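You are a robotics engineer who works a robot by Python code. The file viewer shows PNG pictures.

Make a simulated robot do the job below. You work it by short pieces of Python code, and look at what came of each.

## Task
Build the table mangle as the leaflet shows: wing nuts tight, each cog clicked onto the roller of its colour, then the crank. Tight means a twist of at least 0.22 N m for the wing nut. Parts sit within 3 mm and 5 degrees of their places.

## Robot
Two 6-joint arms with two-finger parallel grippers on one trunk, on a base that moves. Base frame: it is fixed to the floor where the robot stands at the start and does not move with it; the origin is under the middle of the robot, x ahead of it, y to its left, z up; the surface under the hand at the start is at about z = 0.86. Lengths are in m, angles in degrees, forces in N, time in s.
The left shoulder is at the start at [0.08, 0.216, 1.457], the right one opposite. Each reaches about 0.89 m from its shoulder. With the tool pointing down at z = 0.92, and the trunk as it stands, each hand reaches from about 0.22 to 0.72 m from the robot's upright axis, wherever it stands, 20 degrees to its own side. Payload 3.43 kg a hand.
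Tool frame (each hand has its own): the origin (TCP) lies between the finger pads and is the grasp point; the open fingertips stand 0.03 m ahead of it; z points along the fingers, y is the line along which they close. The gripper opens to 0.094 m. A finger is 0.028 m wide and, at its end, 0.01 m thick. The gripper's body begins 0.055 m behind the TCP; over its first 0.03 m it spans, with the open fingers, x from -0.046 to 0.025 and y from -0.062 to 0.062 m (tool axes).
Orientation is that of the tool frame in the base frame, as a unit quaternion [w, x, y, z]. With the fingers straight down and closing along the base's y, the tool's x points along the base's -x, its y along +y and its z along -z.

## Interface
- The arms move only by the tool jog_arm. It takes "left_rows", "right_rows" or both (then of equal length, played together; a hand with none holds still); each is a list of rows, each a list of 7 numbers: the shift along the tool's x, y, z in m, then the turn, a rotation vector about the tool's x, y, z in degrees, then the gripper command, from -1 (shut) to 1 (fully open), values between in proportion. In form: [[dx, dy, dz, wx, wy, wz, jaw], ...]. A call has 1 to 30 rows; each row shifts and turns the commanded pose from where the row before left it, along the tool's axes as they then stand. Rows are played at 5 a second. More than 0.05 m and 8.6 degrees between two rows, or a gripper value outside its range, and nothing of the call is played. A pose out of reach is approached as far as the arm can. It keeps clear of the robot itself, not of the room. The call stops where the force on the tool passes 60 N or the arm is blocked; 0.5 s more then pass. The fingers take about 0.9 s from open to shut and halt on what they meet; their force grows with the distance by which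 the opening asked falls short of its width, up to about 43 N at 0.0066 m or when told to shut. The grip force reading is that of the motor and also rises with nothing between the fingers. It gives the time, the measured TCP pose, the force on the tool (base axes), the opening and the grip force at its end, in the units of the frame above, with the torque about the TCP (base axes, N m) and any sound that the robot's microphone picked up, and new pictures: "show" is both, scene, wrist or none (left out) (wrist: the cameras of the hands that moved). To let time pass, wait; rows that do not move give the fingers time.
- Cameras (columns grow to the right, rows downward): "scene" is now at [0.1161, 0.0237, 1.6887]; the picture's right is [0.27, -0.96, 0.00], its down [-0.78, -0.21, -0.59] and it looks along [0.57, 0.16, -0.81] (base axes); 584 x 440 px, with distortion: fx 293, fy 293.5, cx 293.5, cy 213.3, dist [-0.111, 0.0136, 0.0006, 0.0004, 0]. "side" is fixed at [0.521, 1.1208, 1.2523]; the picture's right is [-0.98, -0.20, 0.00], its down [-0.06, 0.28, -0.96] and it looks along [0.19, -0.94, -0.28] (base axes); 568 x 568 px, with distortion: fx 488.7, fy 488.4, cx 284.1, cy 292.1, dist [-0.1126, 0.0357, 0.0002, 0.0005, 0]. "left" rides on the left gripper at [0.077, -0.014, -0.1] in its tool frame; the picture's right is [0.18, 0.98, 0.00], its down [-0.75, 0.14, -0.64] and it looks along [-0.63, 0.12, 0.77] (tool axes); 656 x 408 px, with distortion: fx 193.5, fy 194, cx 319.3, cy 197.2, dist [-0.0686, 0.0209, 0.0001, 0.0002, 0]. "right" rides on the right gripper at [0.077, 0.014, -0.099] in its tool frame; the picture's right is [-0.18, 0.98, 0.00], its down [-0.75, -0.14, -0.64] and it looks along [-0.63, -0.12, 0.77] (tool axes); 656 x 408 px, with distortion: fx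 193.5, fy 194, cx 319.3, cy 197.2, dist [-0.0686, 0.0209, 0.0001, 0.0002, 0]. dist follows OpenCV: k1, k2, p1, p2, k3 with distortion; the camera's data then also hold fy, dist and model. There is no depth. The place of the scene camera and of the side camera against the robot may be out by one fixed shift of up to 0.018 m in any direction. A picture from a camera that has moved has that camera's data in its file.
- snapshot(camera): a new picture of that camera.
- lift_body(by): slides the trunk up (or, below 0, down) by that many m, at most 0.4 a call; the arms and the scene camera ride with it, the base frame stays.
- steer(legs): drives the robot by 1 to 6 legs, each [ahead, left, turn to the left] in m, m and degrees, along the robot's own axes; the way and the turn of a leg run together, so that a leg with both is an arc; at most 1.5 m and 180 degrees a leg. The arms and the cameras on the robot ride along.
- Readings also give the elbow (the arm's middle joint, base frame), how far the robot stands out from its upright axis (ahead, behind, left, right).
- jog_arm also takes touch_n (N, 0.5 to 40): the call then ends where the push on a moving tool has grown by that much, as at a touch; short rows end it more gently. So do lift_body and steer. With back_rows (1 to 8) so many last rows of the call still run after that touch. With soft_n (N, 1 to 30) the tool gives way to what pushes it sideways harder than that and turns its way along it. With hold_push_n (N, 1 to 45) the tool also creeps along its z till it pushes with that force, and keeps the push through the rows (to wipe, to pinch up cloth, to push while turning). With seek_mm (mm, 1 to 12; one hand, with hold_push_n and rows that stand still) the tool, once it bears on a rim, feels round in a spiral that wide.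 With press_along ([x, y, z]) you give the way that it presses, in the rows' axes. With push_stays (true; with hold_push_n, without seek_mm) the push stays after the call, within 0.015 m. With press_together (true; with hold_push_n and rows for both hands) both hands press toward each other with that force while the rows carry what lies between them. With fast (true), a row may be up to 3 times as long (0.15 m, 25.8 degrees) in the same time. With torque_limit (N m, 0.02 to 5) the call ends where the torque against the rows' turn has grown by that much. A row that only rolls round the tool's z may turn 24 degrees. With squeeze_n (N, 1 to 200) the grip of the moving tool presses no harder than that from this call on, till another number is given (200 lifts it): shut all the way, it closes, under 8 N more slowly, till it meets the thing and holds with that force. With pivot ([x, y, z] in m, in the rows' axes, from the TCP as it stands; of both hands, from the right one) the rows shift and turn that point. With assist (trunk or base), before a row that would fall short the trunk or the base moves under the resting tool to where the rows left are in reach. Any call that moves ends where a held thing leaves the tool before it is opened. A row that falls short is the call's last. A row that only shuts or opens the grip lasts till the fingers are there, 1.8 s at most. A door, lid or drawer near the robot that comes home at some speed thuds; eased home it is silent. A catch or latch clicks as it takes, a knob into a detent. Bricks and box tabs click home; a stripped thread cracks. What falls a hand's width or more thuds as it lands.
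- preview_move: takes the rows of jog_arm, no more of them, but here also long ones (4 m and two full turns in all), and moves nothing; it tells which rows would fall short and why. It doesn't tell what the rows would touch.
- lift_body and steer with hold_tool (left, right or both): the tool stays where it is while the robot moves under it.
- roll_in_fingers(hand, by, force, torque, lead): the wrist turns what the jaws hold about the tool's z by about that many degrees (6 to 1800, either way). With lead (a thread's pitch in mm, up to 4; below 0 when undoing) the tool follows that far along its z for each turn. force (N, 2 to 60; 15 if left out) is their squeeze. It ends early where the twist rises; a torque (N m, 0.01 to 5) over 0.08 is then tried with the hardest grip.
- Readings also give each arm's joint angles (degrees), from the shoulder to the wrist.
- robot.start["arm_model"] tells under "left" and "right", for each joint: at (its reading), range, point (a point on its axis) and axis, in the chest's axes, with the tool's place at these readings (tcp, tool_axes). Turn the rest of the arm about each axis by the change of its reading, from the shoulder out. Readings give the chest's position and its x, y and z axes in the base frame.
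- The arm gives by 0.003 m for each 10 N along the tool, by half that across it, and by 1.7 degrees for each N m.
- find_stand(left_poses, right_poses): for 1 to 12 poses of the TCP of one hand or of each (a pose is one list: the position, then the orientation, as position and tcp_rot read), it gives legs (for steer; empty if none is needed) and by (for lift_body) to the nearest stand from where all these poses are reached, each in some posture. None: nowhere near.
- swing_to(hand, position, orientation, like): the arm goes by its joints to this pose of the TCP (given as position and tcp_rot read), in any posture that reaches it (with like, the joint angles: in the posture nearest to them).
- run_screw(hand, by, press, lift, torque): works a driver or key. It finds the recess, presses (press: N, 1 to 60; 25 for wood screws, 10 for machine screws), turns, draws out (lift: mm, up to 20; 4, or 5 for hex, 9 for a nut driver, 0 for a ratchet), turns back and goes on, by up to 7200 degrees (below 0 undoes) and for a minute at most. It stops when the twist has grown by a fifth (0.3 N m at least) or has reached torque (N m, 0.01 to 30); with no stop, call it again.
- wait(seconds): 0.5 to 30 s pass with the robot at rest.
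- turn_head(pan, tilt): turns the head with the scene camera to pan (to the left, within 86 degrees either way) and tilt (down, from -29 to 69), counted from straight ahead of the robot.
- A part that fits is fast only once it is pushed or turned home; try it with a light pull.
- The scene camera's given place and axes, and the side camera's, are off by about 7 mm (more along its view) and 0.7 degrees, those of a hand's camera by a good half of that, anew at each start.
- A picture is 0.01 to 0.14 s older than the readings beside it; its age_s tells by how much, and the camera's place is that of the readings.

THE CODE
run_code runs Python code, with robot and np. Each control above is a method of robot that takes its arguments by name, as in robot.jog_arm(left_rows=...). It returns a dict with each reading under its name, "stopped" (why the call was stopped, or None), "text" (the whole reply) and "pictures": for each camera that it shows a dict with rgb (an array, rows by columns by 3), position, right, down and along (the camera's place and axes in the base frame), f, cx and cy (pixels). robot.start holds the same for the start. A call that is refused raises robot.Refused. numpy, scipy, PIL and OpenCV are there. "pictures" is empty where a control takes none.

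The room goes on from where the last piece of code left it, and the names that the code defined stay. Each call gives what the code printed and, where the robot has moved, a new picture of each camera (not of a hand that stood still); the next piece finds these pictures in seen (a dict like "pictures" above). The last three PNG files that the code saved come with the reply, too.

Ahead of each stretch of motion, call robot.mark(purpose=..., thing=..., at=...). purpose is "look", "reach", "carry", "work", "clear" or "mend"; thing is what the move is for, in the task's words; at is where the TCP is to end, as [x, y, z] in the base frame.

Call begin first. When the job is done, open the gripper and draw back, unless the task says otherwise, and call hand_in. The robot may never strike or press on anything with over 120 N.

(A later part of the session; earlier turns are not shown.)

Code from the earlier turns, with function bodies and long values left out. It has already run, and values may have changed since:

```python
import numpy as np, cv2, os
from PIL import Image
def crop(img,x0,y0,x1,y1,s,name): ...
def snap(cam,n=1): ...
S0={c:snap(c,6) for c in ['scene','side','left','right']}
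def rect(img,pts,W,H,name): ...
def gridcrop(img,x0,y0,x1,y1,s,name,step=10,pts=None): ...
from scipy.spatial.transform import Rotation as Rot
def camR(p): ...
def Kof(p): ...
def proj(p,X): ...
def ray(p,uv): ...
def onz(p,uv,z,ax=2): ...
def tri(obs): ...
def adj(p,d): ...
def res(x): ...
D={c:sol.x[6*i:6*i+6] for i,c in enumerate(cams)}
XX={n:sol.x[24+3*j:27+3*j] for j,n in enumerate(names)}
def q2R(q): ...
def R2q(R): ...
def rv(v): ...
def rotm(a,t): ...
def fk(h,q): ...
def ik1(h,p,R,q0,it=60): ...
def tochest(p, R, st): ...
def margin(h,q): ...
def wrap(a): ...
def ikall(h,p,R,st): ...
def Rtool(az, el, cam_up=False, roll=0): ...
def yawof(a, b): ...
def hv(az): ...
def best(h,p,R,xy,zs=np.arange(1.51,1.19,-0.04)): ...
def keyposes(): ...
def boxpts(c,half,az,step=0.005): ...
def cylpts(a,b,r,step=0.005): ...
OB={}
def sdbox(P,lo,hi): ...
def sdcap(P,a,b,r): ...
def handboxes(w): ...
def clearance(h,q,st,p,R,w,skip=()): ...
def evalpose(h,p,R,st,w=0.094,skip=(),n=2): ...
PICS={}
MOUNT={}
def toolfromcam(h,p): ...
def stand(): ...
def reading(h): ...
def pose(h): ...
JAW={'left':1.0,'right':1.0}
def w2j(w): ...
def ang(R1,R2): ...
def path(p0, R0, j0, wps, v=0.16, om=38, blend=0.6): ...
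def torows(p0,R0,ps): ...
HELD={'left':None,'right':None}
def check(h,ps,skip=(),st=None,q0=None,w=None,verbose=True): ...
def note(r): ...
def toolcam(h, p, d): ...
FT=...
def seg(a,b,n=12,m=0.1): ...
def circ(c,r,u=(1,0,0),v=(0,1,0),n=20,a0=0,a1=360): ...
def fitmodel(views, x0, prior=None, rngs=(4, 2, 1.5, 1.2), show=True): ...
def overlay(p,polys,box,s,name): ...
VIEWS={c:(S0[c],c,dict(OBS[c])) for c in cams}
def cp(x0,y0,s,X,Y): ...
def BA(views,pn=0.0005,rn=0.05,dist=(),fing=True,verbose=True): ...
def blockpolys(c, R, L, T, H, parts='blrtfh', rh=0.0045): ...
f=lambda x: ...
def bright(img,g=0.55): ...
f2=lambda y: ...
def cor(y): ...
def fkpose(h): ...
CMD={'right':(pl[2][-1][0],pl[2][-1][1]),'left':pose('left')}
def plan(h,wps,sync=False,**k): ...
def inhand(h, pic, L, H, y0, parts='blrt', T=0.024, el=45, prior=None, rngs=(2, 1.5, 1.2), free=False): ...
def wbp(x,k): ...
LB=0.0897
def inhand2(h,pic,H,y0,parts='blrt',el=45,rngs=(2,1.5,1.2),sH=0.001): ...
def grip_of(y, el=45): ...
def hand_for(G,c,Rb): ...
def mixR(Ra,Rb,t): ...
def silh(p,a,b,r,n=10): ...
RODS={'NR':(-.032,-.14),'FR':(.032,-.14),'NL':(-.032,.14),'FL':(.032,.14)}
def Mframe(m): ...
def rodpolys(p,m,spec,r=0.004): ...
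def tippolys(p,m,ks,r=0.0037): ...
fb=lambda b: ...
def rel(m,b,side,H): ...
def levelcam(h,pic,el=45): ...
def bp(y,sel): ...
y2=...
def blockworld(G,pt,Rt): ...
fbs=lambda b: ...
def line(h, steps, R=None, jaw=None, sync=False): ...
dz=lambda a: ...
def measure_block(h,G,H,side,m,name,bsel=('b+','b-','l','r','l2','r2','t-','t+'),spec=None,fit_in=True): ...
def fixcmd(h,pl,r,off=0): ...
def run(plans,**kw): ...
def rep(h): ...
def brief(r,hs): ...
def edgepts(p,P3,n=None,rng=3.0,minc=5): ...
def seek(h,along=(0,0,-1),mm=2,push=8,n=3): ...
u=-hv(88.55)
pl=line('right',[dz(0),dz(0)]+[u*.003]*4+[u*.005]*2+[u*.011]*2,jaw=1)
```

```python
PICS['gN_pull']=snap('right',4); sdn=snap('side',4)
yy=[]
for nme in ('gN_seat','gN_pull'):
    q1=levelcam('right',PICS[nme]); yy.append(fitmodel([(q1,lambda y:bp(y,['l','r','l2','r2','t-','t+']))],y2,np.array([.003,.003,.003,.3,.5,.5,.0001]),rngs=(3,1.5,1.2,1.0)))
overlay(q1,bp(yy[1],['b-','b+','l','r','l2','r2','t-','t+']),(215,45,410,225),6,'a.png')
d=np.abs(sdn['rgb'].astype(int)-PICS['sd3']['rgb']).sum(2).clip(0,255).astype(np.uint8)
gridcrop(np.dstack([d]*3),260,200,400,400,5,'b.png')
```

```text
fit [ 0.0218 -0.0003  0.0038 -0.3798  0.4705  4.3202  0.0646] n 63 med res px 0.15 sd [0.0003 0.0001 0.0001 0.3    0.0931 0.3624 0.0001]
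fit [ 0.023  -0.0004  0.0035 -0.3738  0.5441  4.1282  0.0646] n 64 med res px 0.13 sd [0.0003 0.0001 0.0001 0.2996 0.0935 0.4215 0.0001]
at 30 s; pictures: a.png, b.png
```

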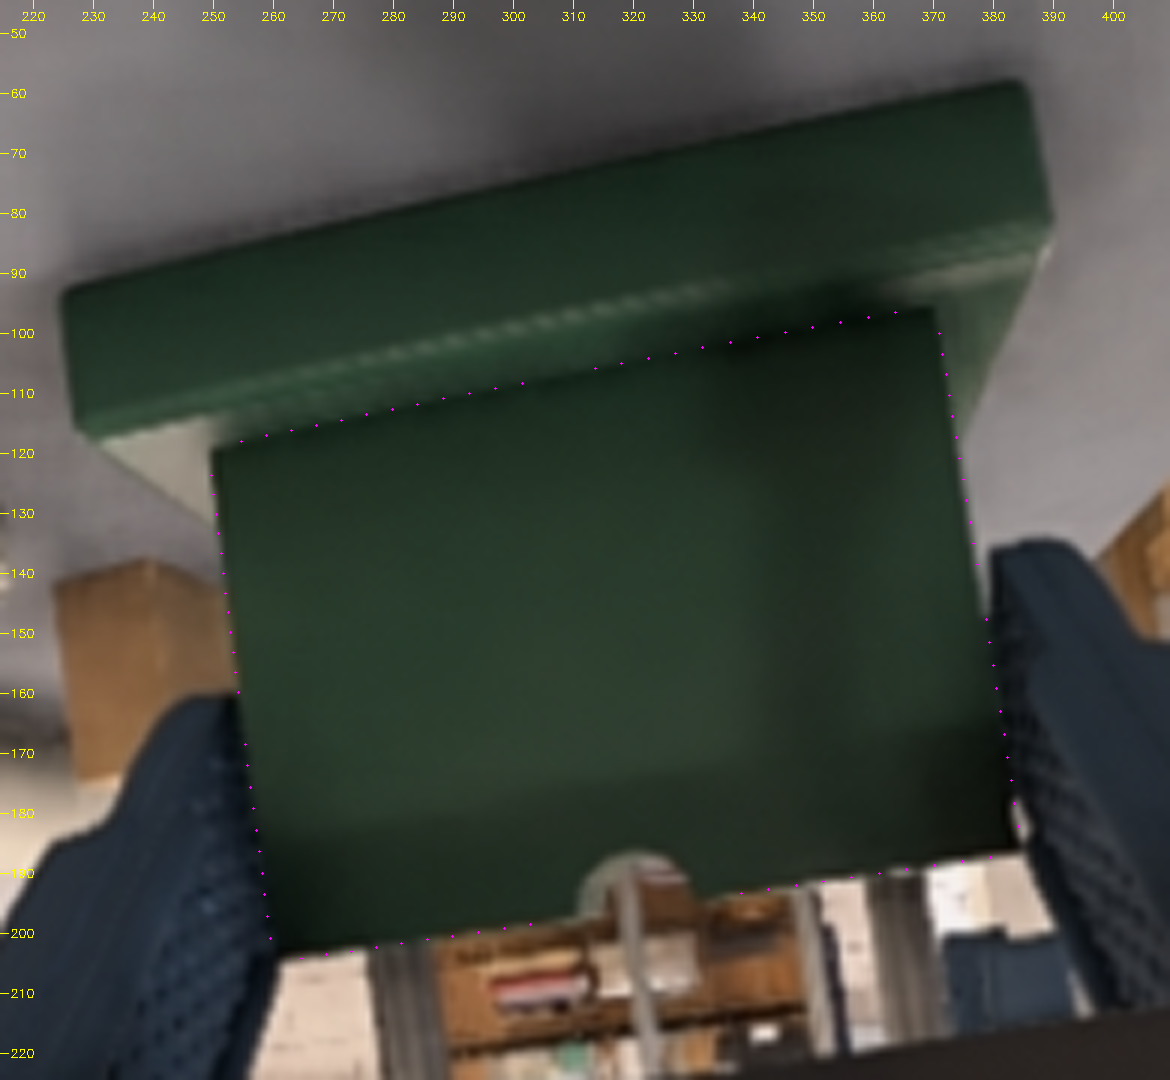

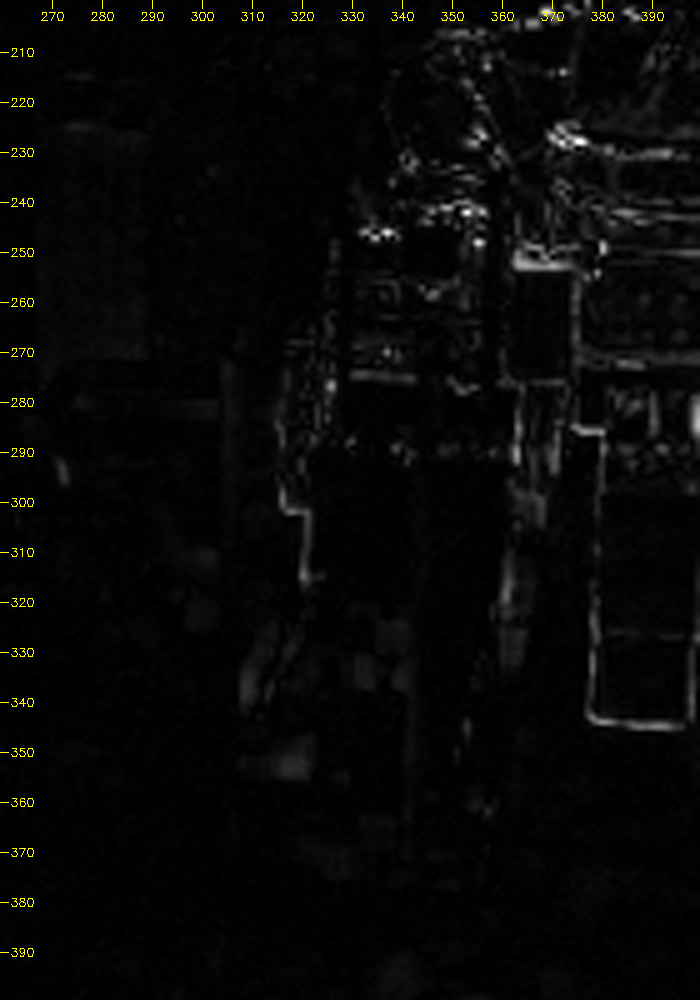

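```python
robot.mark(purpose='mend',thing='green bearing block',at=(CMD['right'][0]+0.042*u).tolist())
pl=line('right',[u*.004]*3+[u*.0025]*12,jaw=1)
r=run({'right':pl},touch_n=36)
```

```text
right p [0.5954, 0.0291, 0.9375] F [0.6, -0.2, 0.6] T [0.0, -0.03, -0.02] w 0.0939 gf 0.0 q [-9.6, 30.0, 0.0, 50.0, 51.0, -74.9, -90.9]
t 33.7 stopped None chest [0.0009, 0.0008, 1.4552] {}
   right cam [0.5974 0.0299 0.9375] err mm [ 0.3 -2.9 -1.3] rot [-0.1   0.11 -0.37]
at 34 s; pictures: scene, right, side
```

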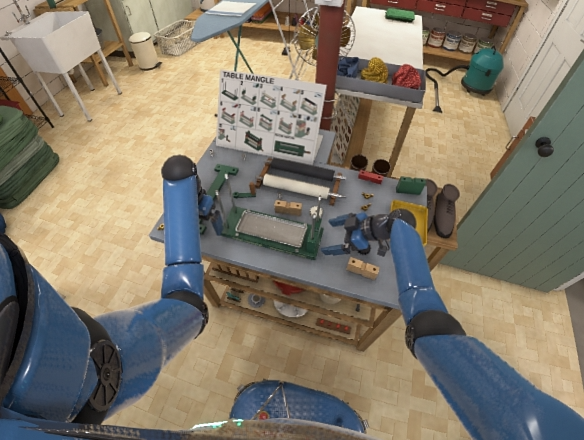

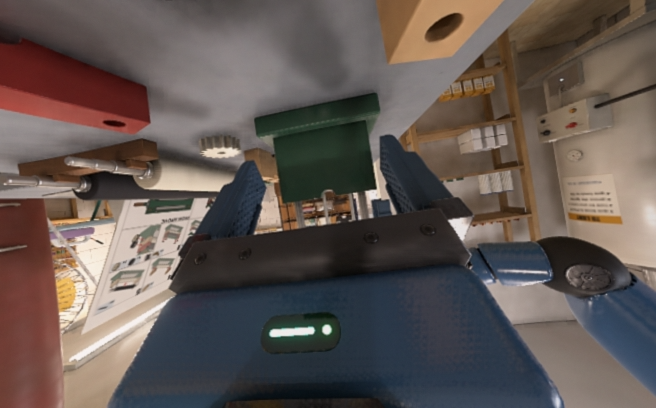

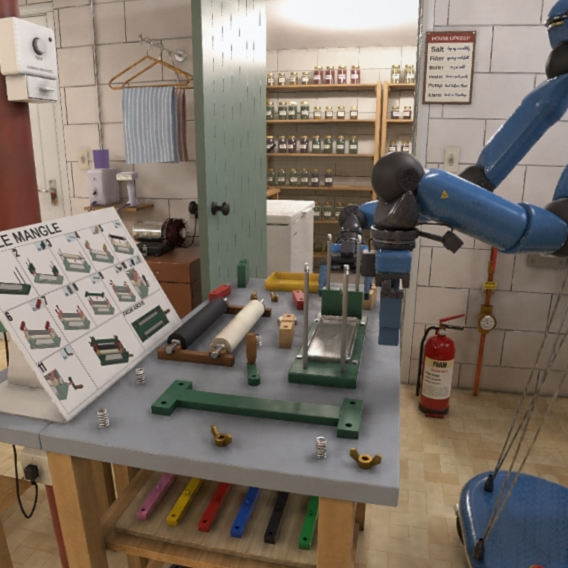

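```python
PICS['out1']=snap('right',4); PICS['sc3']=snap('scene',4)
gridcrop(bright(PICS['out1']['rgb'],.7),0,100,260,210,5,'a.png')
gridcrop(bright(PICS['out1']['rgb'],.7),370,0,510,75,8,'b.png')
gridcrop(bright(PICS['gN_over']['rgb'],.7),195,10,375,140,8,'c.png')
```

```text
at 34 s; pictures: a.png, b.png, c.png
```

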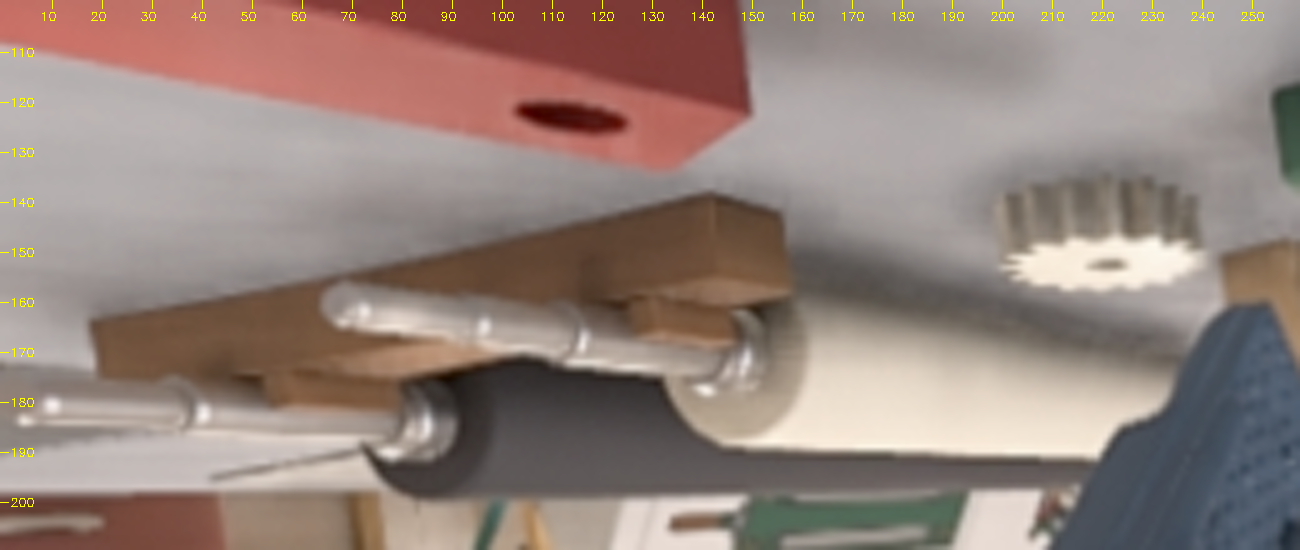

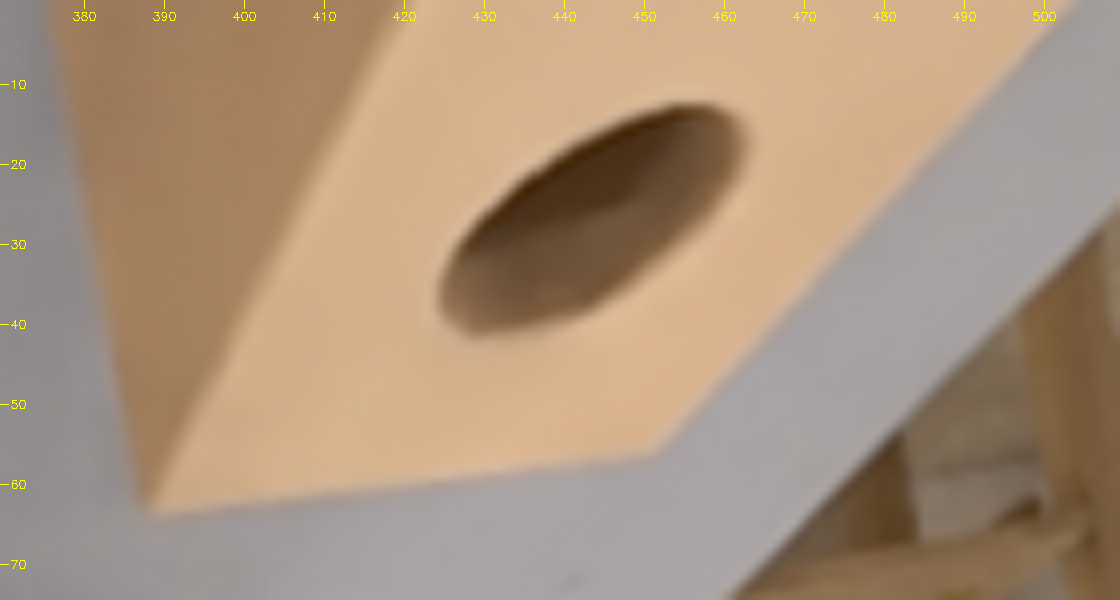

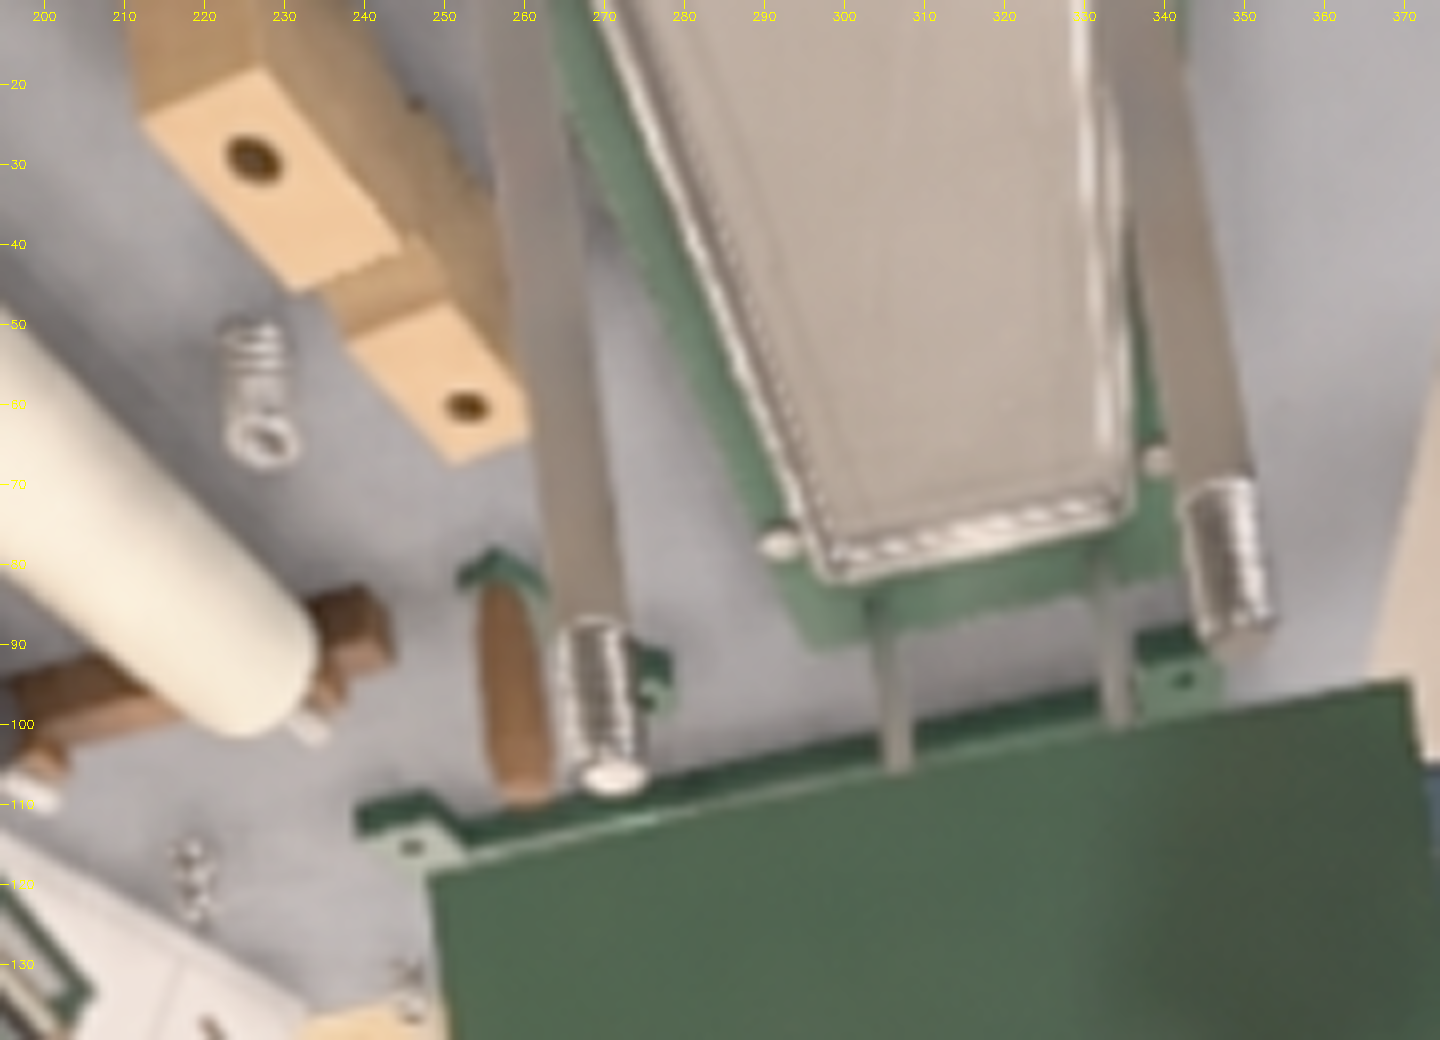

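```python
c8=lambda X,Y:cp(195,10,8,X,Y)
VIEWS['r2']=(PICS['gN_over'],'right',dict(wAr=c8(255,160),wAl=c8(467,407),scFL=c8(781,544),tbFR=c8(412,847),tbNR=c8(1184,680),tFR=c8(613,776),tNR=c8(1239,637),crank=c8(644,693)))
VIEWS['r3']=(PICS['out1'],'right',dict(rNl=cp(0,100,5,570,118),wcog=cp(0,100,5,1108,265),wBl=cp(370,0,8,590,224),wBc3=cp(370,0,8,144,517),wtip=cp(0,100,5,340,305)))
VIEWS['r4']=(PICS['gN_seat'],'right',dict(wcog=cp(0,90,6,1148,309)))
VIEWS['r1'][2]['wtip']=cp(380,0,5,481,677); VIEWS['left'][2]['wtip']=(97.5,243)
VIEWS['side'][2].update(tFR=(329.0,234.0),tNR=(358.7,235.0),tFL=(305.9,263.3),tNL=(346.2,265.5))
DIST=[(a+'l',a+'r',0.064) for a in ['gN','wB','wA','rN','gF','rF']]+[('tNR','tFR',.064),('tNL','tFL',.064),('tbNR','tbNL',.064),('tbFR','tbFL',.064)]
BA(VIEWS,pn=0.0009,dist=DIST)
for n in sorted(XX): print(n,XX[n],end='; ')
print(np.linalg.norm(XX['tNR']-XX['tNL']),np.linalg.norm(XX['tbNR']-XX['tbFR']))
tc=toolcam('right',S0['right'],D['right']); print([ (proj(tc,a)[0]-b).round(1).tolist() for a,b in FT['right']])
```

```text
scene [-1.5177  0.1805  8.9637] [-0.2522  0.0646  0.1635]
side [-3.3882 12.5725 -8.8029] [-0.0821  0.4286 -0.0896]
left [ 1.5363 -1.4048 -3.9485] [ 0.1307  0.1558 -0.1635]
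right [ 0.6199  2.0943 -0.7279] [-0.2067  0.2991  0.7584]
cost 29.230561563918666
scene [-0.01  0.    0.04] [-0.  0.  0.] {'tNR': [-0.3, -0.7]}
side [-0.02  0.05 -0.04] [-0.  0. -0.] {}
left [ 0.12 -0.12 -0.22] [ 0.  0. -0.] {}
right [0.64 0.33 0.55] [-0.   -0.01 -0.  ] {}
r1 [ 0.19 -0.5  -2.72] [0.   0.03 0.01] {}
r2 [0.22 0.45 0.06] [-0.01  0.    0.  ] {'tNR': [0.3, 0.7], 'crank': [0.0, 1.0]}
r3 [ 0.12  0.44 -0.57] [-0. -0. -0.] {}
r4 [-1.49 -0.29 -0.81] [ 0.   -0.01 -0.  ] {}
bFL [0.6358 0.3749 0.8782]; bFR [0.6286 0.0941 0.881 ]; bNL [0.5719 0.3771 0.8805]; bNR [0.5653 0.0954 0.8801]; bcog [ 0.62   -0.0659  0.8741]; crank [0.7177 0.4083 0.873 ]; gFl [ 0.903  -0.1663  0.9246]; gFr [ 0.913  -0.2295  0.9238]; gNl [ 0.6091 -0.1642  0.9247]; gNr [ 0.5963 -0.2268  0.9251]; nL1 [0.523  0.6001 0.8694]; rFl [ 0.9345 -0.02    0.8828]; rFr [ 0.9271 -0.0836  0.8836]; rNl [ 0.7056 -0.007   0.8838]; rNr [ 0.7245 -0.0681  0.8843]; s1 [0.5803 0.5906 0.8848]; scFL [0.6528 0.3341 0.8829]; scFR [0.6478 0.1347 0.8816]; scNL [0.5528 0.336  0.8828]; scNR [0.5483 0.136  0.8829]; tFL [0.6364 0.3734 1.0635]; tFR [0.6291 0.0938 1.0647]; tNL [0.5724 0.3749 1.0635]; tNR [0.5651 0.0953 1.0645]; tbFL [0.8284 0.5266 0.8734]; tbFR [0.8268 0.4627 0.8735]; tbNL [0.5489 0.532  0.8733]; tbNR [0.5475 0.468  0.8735]; wAl [0.6965 0.2386 0.9016]; wAr [0.7028 0.1749 0.9018]; wBc1 [ 0.5228 -0.1131  0.9016]; wBc3 [ 0.5583 -0.0275  0.9021]; wBc4 [ 0.5446 -0.1165  0.903 ]; wBl [ 0.5447 -0.0387  0.9019]; wBr [ 0.5358 -0.1021  0.9022]; wcog [0.7171 0.1111 0.874 ]; wtip [0.7933 0.0211 0.885 ]; 0.27967817874117246 0.27933599218303895
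[[-0.8, 0.3], [-1.1, -0.3], [0.6, -0.9], [1.3, 0.6]]
at 34 s; pictures: none, as the robot has not moved
```

```python
ZT=0.861; ZTIP=1.0645; ZB=0.8795
RR_=(XX['tNR']+XX['tFR'])/2; RL_=(XX['tNL']+XX['tFL'])/2; MAZ=-1.47; MC=(RR_+RL_)/2
M0=np.r_[MC[:2],ZTIP,MAZ,0,0]
def mpt(x,y,z): return np.r_[(rv([0,0,MAZ])@[x,y,0])[:2]+MC[:2],z]
for k,(a,b_) in RODS.items(): OB['rod'+k]=cylpts(mpt(a,b_,ZB),mpt(a,b_,ZTIP),0.004)
OB['G_R']=boxpts(mpt(0,-.14,ZB+.0323),[.045,.012,.0323],MAZ)
BL={k:((XX[k+'l']+XX[k+'r'])/2,yawof(XX[k+'l'],XX[k+'r'])) for k in ['gF','wA','wB','rN','rF']}; print(BL)
def blockgrasp(c,az,H,el=45):
    up=max(0.005,0.0335-H)
    return np.r_[c[:2],c[2]+up]-0.0175*hv(az),Rtool(az,el)
DR=np.array([0.17,0.07,0])
pg,Rg=blockgrasp(*BL['gF'],.0646); pre=pg-0.06*Rg[:,2]
p0,R0=CMD['right']
plR=plan('right',[(p0+[0.0,-0.04,0.035],mixR(R0,Rg,.1)),(pre-DR,Rg)]); qR=check('right',plR[2])
PARK=(np.array([0.69,0.55,1.10]),Rtool(0,70,roll=90))
CMD['left']=pose('left')
plL=plan('left',[(PARK[0]-DR,PARK[1])]); qL=check('left',plL[2])
st=stand()
for t in np.linspace(0,1,5):
    s2=(st[0]+t*DR[0],st[1]+t*DR[1],0,st[3])
    print([ (round(a*1000),b_,c_) for a,b_,c_ in clearance('right',qR,s2,pre-DR+t*DR,Rg,.094)[:2]+clearance('left',qL,s2,PARK[0]-DR+t*DR,PARK[1],.094)[:2]])
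S1=(0.17,0.07,0,1.456)
print('gF',evalpose('right',pg,Rg,S1,skip=('gF',)))
for zz in (1.145,0.95): print('L',evalpose('right',mpt(0,.14-.0175,zz),Rtool(88.5,45),S1,n=4))
for zz in (1.12,0.99): print('R',evalpose('right',mpt(0,-.14-.0175,zz),Rtool(88.5,45),S1,n=3))
print('wroll',evalpose('left',np.array([0.795,0.225,0.905]),Rtool(-1.5,70,roll=90),S1,w=.05,skip=('wroll','wA'),n=3))
print('broll',evalpose('left',np.array([0.885,0.225,0.905]),Rtool(-1.5,70,roll=90),S1,w=.05,skip=('wroll','broll','wA'),n=3))
for el in (70,60,50): print('roll over',evalpose('left',mpt(0,0,1.10),Rtool(-1.5,el,roll=90),S1,w=.04))
```

```text
{'gF': (array([ 0.908 , -0.1979,  0.9242]), np.float64(9.014007710392988)), 'wA': (array([0.6997, 0.2067, 0.9017]), np.float64(5.641713866389779)), 'wB': (array([ 0.5403, -0.0704,  0.9021]), np.float64(-8.003969381240026)), 'rN': (array([ 0.715 , -0.0376,  0.8841]), np.float64(17.166434579092908)), 'rF': (array([ 0.9308, -0.0518,  0.8832]), np.float64(-6.629777669705817))}
right rows 15 ikerr 0.0000 margin 37 maxdq 7 q [11, 17, 0, 79, 17, -54, -24] [(21, 'f+', 'G_R', 0), (32, 'f+', 'rodNR', 0), (34, 'f-', 'rodFR', 0), (36, 'f+', 'base', 0), (38, 'cam', 'wB', 0)]
left rows 16 ikerr 0.0000 margin 4 maxdq 7 q [35, 23, 0, 103, 12, -109, -120] [(22, 'box', 'rodNL', 0), (86, 'box', 'rodFL', 0)]
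[(56, 'f+', 'tray'), (77, 'f+b', 'tray'), (90, 'f+', 'rodNL'), (100, 'f+b', 'rodNL')]
[(56, 'f+', 'tray'), (70, 'f-', 'tray'), (110, 'f+', 'rodFL'), (113, 'f-', 'rodNL')]
[(56, 'f+', 'tray'), (61, 'f-', 'tray'), (118, 'box', 'rodNL'), (122, 'f-', 'rodNL')]
[(56, 'f+', 'tray'), (56, 'f-', 'tray'), (117, 'elb', 'rodNL'), (125, 'fore', 'rodNL')]
[(40, 'f-', 'gF'), (40, 'f+', 'gF'), (95, 'elb', 'rodNL'), (103, 'fore', 'rodNL')]
gF ([9, 26, 0, 57, 19, -41, -27], 55, [(37, 'f+', 'table'), (37, 'f-', 'table')])
L ([-46, 29, 0, 92, 29, -85, -36], 30, [(51, 'f+', 'rodNL'), (51, 'f-', 'rodFL'), (75, 'f+b', 'rodNL'), (75, 'f-b', 'rodFL')])
L ([-46, 25, 0, 64, 35, -57, -54], 58, [(11, 'f+', 'rodNL'), (11, 'f-', 'rodFL'), (13, 'fore', 'rodNR'), (13, 'f+b', 'rodNL')])
R ([-13, 7, 0, 121, 46, -107, -53], 8, [(27, 'f+', 'rodNR'), (27, 'f-', 'rodFR'), (53, 'f+b', 'rodNR')])
R ([-13, 0, 0, 104, 43, -90, -70], 25, [(11, 'f+', 'rodNR'), (11, 'f-', 'rodFR'), (13, 'f+b', 'rodNR')])
wroll ([-7, 20, 0, 71, -2, -71, -84], 44, [(3, 'f-', 'table'), (8, 'f-b', 'S4'), (9, 'f-', 'S4')])
broll ([-6, 42, 0, 34, -2, -56, -85], 32, [(3, 'f-', 'table'), (24, 'f+', 'table'), (29, 'f-b', 'table')])
roll over ([-10, 0, 0, 135, -3, -115, -83], 0, [(118, 'box', 'rodNR'), (122, 'f-b', 'rodNL')])
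roll over ([-11, -7, 0, 139, -5, -102, -83], 8, [(113, 'box', 'rodNR'), (119, 'cam', 'rodNL')])
roll over ([-12, -14, 0, 141, -7, -88, -81], 6, [(108, 'box', 'rodNR'), (112, 'cam', 'rodNL')])
at 34 s; pictures: none, as the robot has not moved
```

```python
DR=np.array([0.17,0.09,0]); PARK=(np.array([0.69,0.57,1.10]),Rtool(0,70,roll=90))
plR=plan('right',[(p0+[0.0,-0.04,0.035],mixR(R0,Rg,.1)),(pre-DR,Rg)]); qR=check('right',plR[2])
plL=plan('left',[(PARK[0]-DR,PARK[1])]); qL=check('left',plL[2])
robot.mark(purpose='reach',thing='second green bearing block',at=pre.tolist())
r=run({'right':plR,'left':plL})
def drive(ahead,left,turn=0,**k):
    s0=stand(); r=note(robot.steer(legs=[[ahead,left,turn]],**k)); s1=stand()
    print('drive',r['stopped'],r['robot x, y, heading'],r['chest position'])
    for h in ('left','right'):
        if k.get('hold_tool') in (h,'both'): rep(h); continue
        CMD[h]=pose(h); print(h,CMD[h][0],reading(h)[0])
    return r
if not r['stopped']: r=drive(0.17,0.09)
```

```text
right rows 15 ikerr 0.0000 margin 37 maxdq 7 q [13, 18, 0, 78, 19, -54, -27] [(21, 'f+', 'G_R', 0), (32, 'f+', 'rodNR', 0), (34, 'f-', 'rodFR', 0), (36, 'f+', 'base', 0), (38, 'cam', 'wB', 0)]
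left rows 16 ikerr 0.0000 margin 4 maxdq 7 q [35, 23, 0, 103, 12, -109, -120] [(22, 'box', 'rodNL', 0), (86, 'box', 'rodFL', 0)]
right p [0.6767, -0.3018, 0.9709] F [0.6, -0.5, -0.2] T [0.0, 0.0, 0.01] w 0.0939 gf 0.1 q [13.6, 17.9, 0.0, 77.5, 19.2, -54.4, -27.5]
left p [0.5214, 0.4792, 1.099] F [-0.1, 0.0, -0.3] T [0.01, 0.03, 0.0] w 0.0942 gf 0.1 q [35.2, 23.0, 0.0, 102.7, 12.1, -108.7, -119.6]
t 37.4 stopped None chest [0.0006, 0.0008, 1.4552] {}
   right cam [ 0.6784 -0.3009  0.9707] err mm [-0.4 -3.6 -0.9] rot [ 0.07  0.28 -0.32]
   left cam [0.5203 0.4806 1.1014] err mm [0.3 0.6 1.4] rot [-0.23 -0.02  0.02]
drive None [0.169, 0.0878, -0.0] [0.1678, 0.0909, 1.4561]
left [0.6884 0.5699 1.101 ] [0.6883 0.5693 1.1008]
right [ 0.8452 -0.2113  0.9713] [ 0.8437 -0.2125  0.9712]
at 40 s; pictures: scene, right, left, side
```

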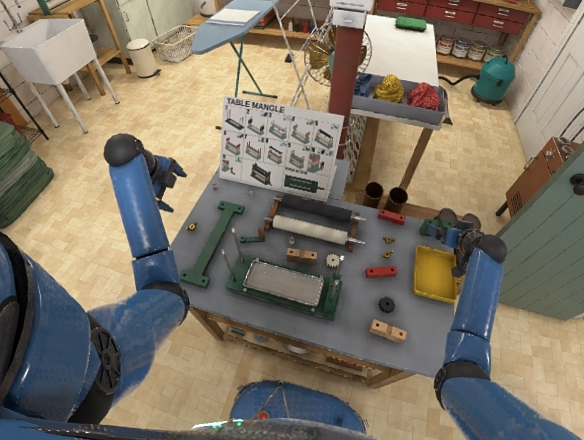

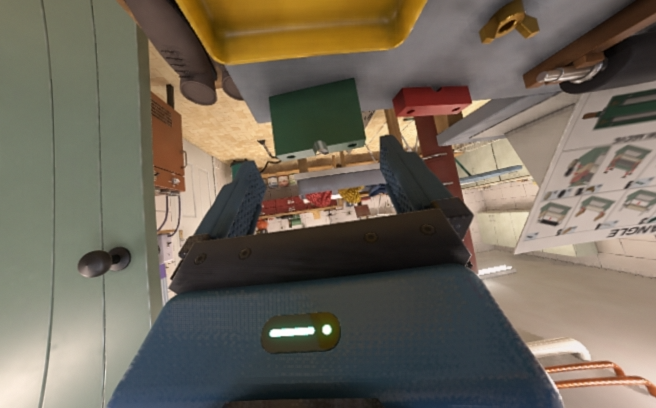

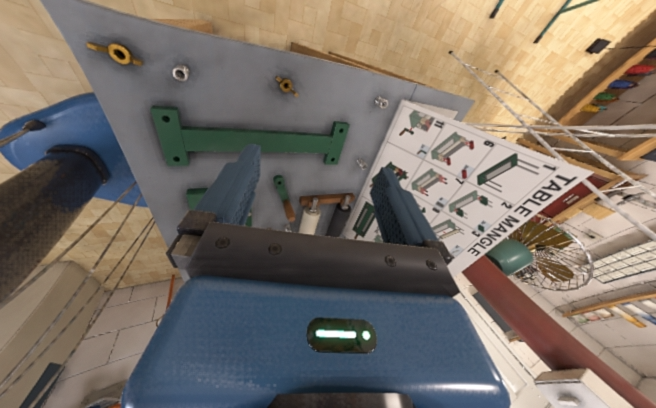

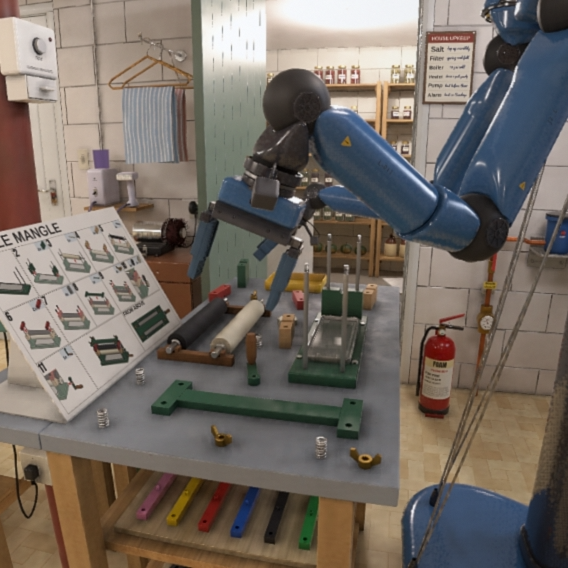

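```python
def campose(h): return toolfromcam(h,robot.snapshot(camera=h)['pictures'][h])
def pose(h):
    a,b_,c_=campose(h),reading(h),fkpose(h)
    return (a[0]+b_[0]+c_[0])/3, Rot.from_matrix([a[1],b_[1],c_[1]]).mean().as_matrix()
def hsnap(h,name=None,n=4):
    pic=snap(h,n); p,R=pose(h); t,M=MOUNT[h]; pic['position']=p+R@t; pic['right'],pic['down'],pic['along']=(R@M).T
    if name: PICS[name]=pic
    return adj(pic,D[h])
def findblock(h,key,H,name,parts='blrtfh',rngs=(6,3,1.5,1.2,1.0),box=(240,55,400,185)):
    p=hsnap(h,name); c,az=BL[key]
    f=lambda x: blockpolys(x[:3],rv([0,0,x[3]])@rv([x[4],x[5],0]),LB,0.024,x[6],parts=parts)
    x=fitmodel([(p,f)],np.r_[c,az,0,0,H],np.array([.004,.004,.003,2,.25,.25,.0003]),rngs=rngs)
    pb=dict(p); pb['rgb']=bright(p['rgb'],.7); overlay(pb,f(x),box,8,'a.png'); print('moved from estimate mm',((x[:3]-c)*1000).round(1),round(x[3]-az,2)); return x
xg=findblock('right','gF',0.0646,'gF_pre')
pl_=hsnap('left','Lpark'); PICS['sc4']=snap('scene',4); PICS['sd4']=snap('side',4)
o=cv2.resize(PICS['Lpark']['rgb'][90:290,340:600],None,fx=5,fy=5,interpolation=cv2.INTER_LANCZOS4); Image.fromarray(np.rot90(o)).save('b.png')
rect(PICS['sc4']['rgb'],[[225,95.5],[343,117],[321,203],[219,177]],1400,1000,'c.png');
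```

```text
fit [ 0.9109 -0.2007  0.9241  9.0714 -0.0529  0.1883  0.0645] n 96 med res px 0.08 sd [0.0003 0.0001 0.0001 0.3284 0.1338 0.2049 0.0002]
moved from estimate mm [ 2.9 -2.8 -0.1] 0.06
at 40 s; pictures: a.png, b.png, c.png
```

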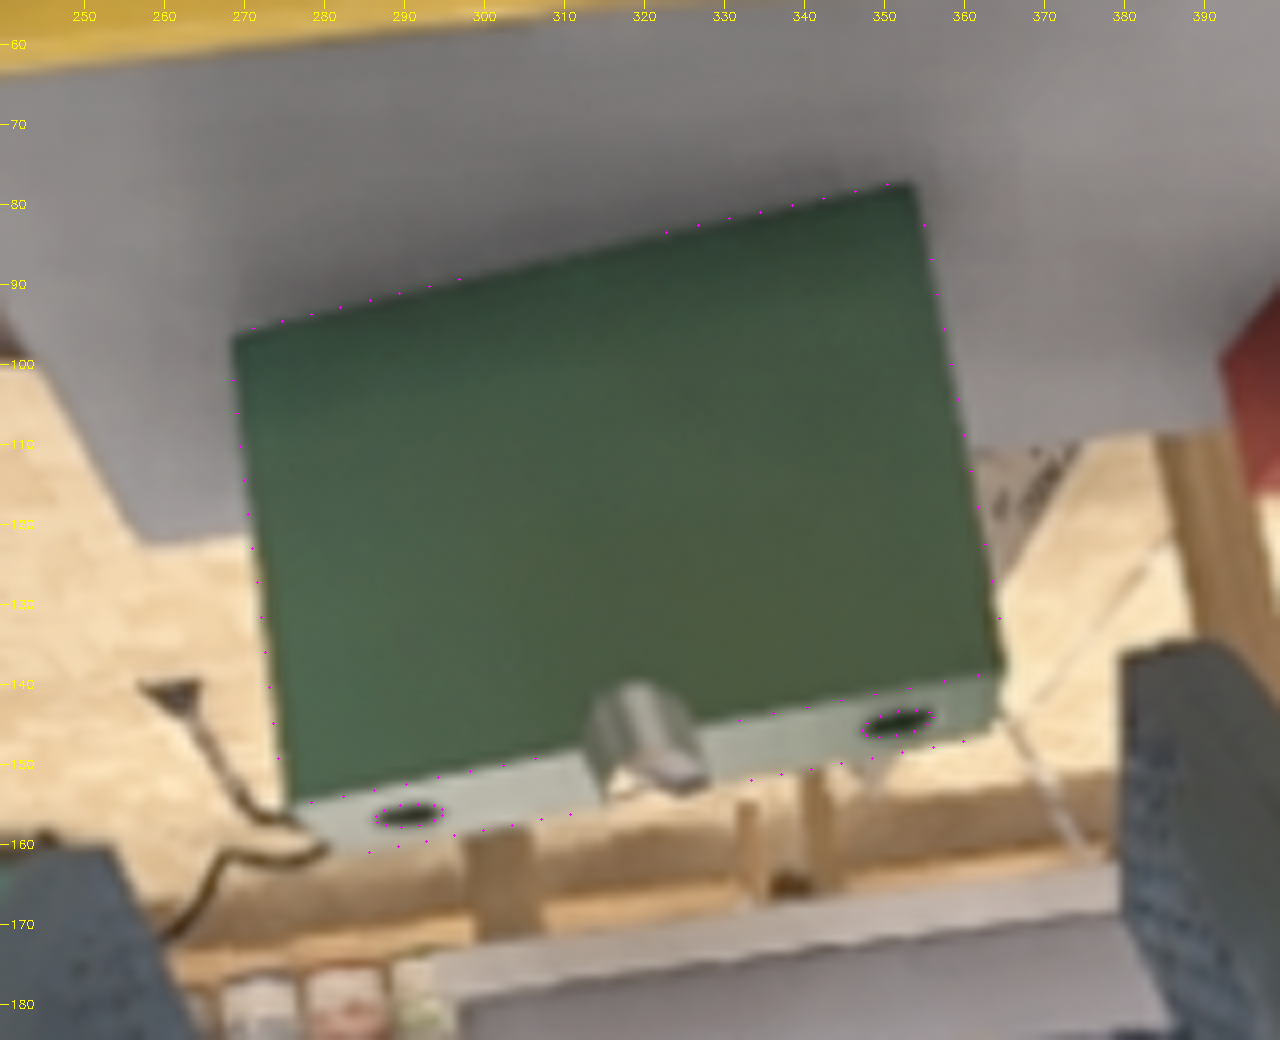

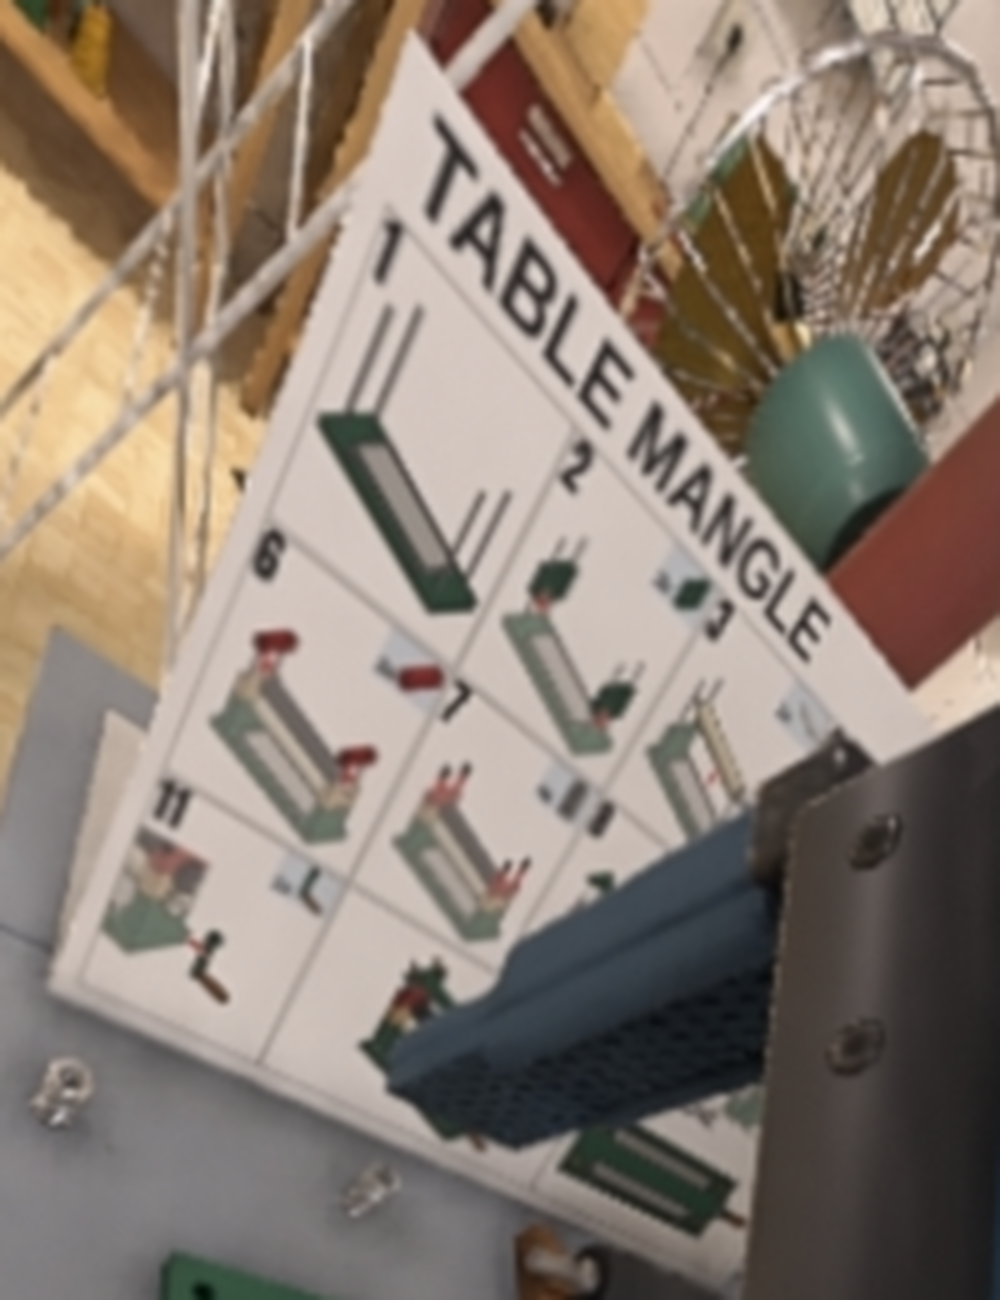

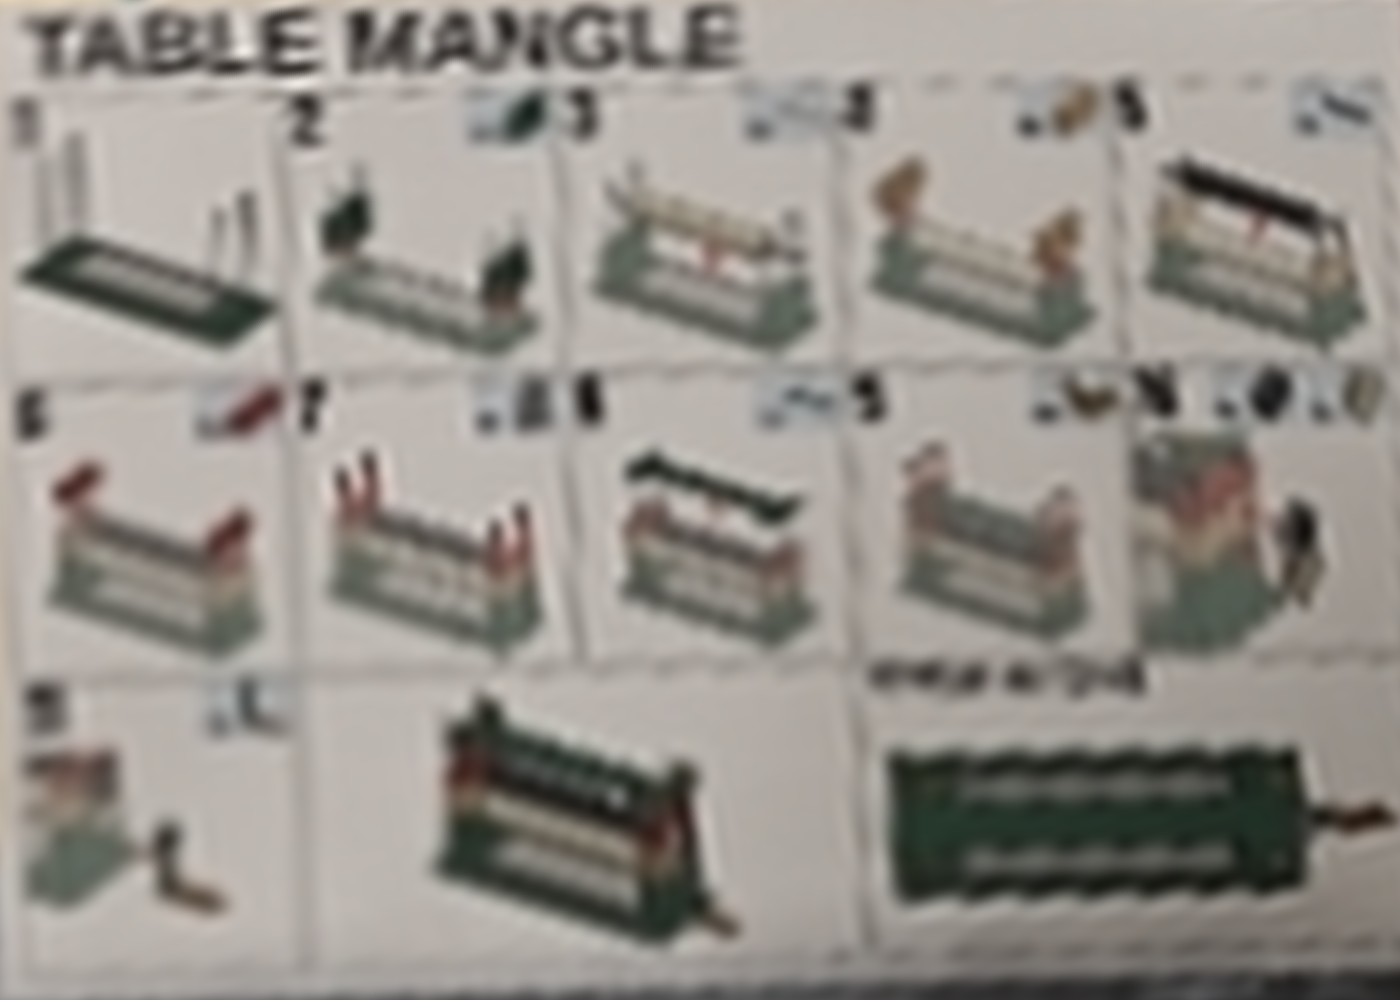

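```python
def approach(h,pg,Rg,thing,back=0.045,v=0.05,touch=5,skip=(),jaw=None):
    pl=plan(h,[(pg-back*Rg[:,2],Rg,jaw),(pg,Rg)],sync=True,v=v,blend=0.4); check(h,pl[2],skip=skip)
    robot.mark(purpose='reach',thing=thing,at=pg.tolist())
    return run({h:pl},touch_n=touch) if touch else run({h:pl})
def grip(h,j=-1,**k):
    r=note(robot.jog_arm(**{h+'_rows':[[0,0,0,0,0,0,j]]},**k)); JAW[h]=j; brief(r,[h]); return r
pg,Rg=blockgrasp(xg[:3],xg[3],.0646)
r=approach('right',pg,Rg,'second green bearing block',skip=('gF',))
def seehand(h,name,H,y0,sel=('b-','b+','l','r','l2','r2','t-','t+'),el=45,prior=(.003,.003,.003,1,1,1,.0001),rngs=(4,2,1.2,1.0),box=(220,70,420,230)):
    PICS[name]=snap(h,4); q=levelcam(h,PICS[name],el)
    y=fitmodel([(q,lambda y:bp(y,sel))],np.r_[y0[:6],H],np.array(prior),rngs=rngs)
    qb=dict(q); qb['rgb']=bright(q['rgb'],.7); overlay(qb,bp(y,sel),box,6,'a.png'); return y
y=seehand('right','gF_in',.0646,[0.0175,0,-0.005,0,0,0])
```

```text
right rows 9 ikerr 0.0000 margin 52 maxdq 4 q [11, 28, 0, 54, 22, -41, -32] [(37, 'f+', 'table', 8), (43, 'cam', 'tray', 8), (53, 'f+', 'rF', 8)]
right p [0.8954, -0.2026, 0.9287] F [-0.6, 0.2, -0.2] T [0.03, 0.02, 0.01] w 0.0939 gf 0.0 q [11.5, 28.0, 0.0, 54.2, 22.0, -41.5, -31.7]
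t 42.9 stopped None chest [0.1691, 0.0902, 1.4572] {}
   right cam [ 0.8946 -0.2022  0.9287] err mm [ 0.9  1.3 -0.4] rot [0.08 0.28 0.06]
fit [ 0.0168 -0.001  -0.0046 -0.1026 -0.1977 -0.3208  0.0646] n 86 med res px 0.08 sd [0.0002 0.0001 0.0001 0.2339 0.097  0.2375 0.0001]
at 43 s; pictures: scene, right, side, a.png
```

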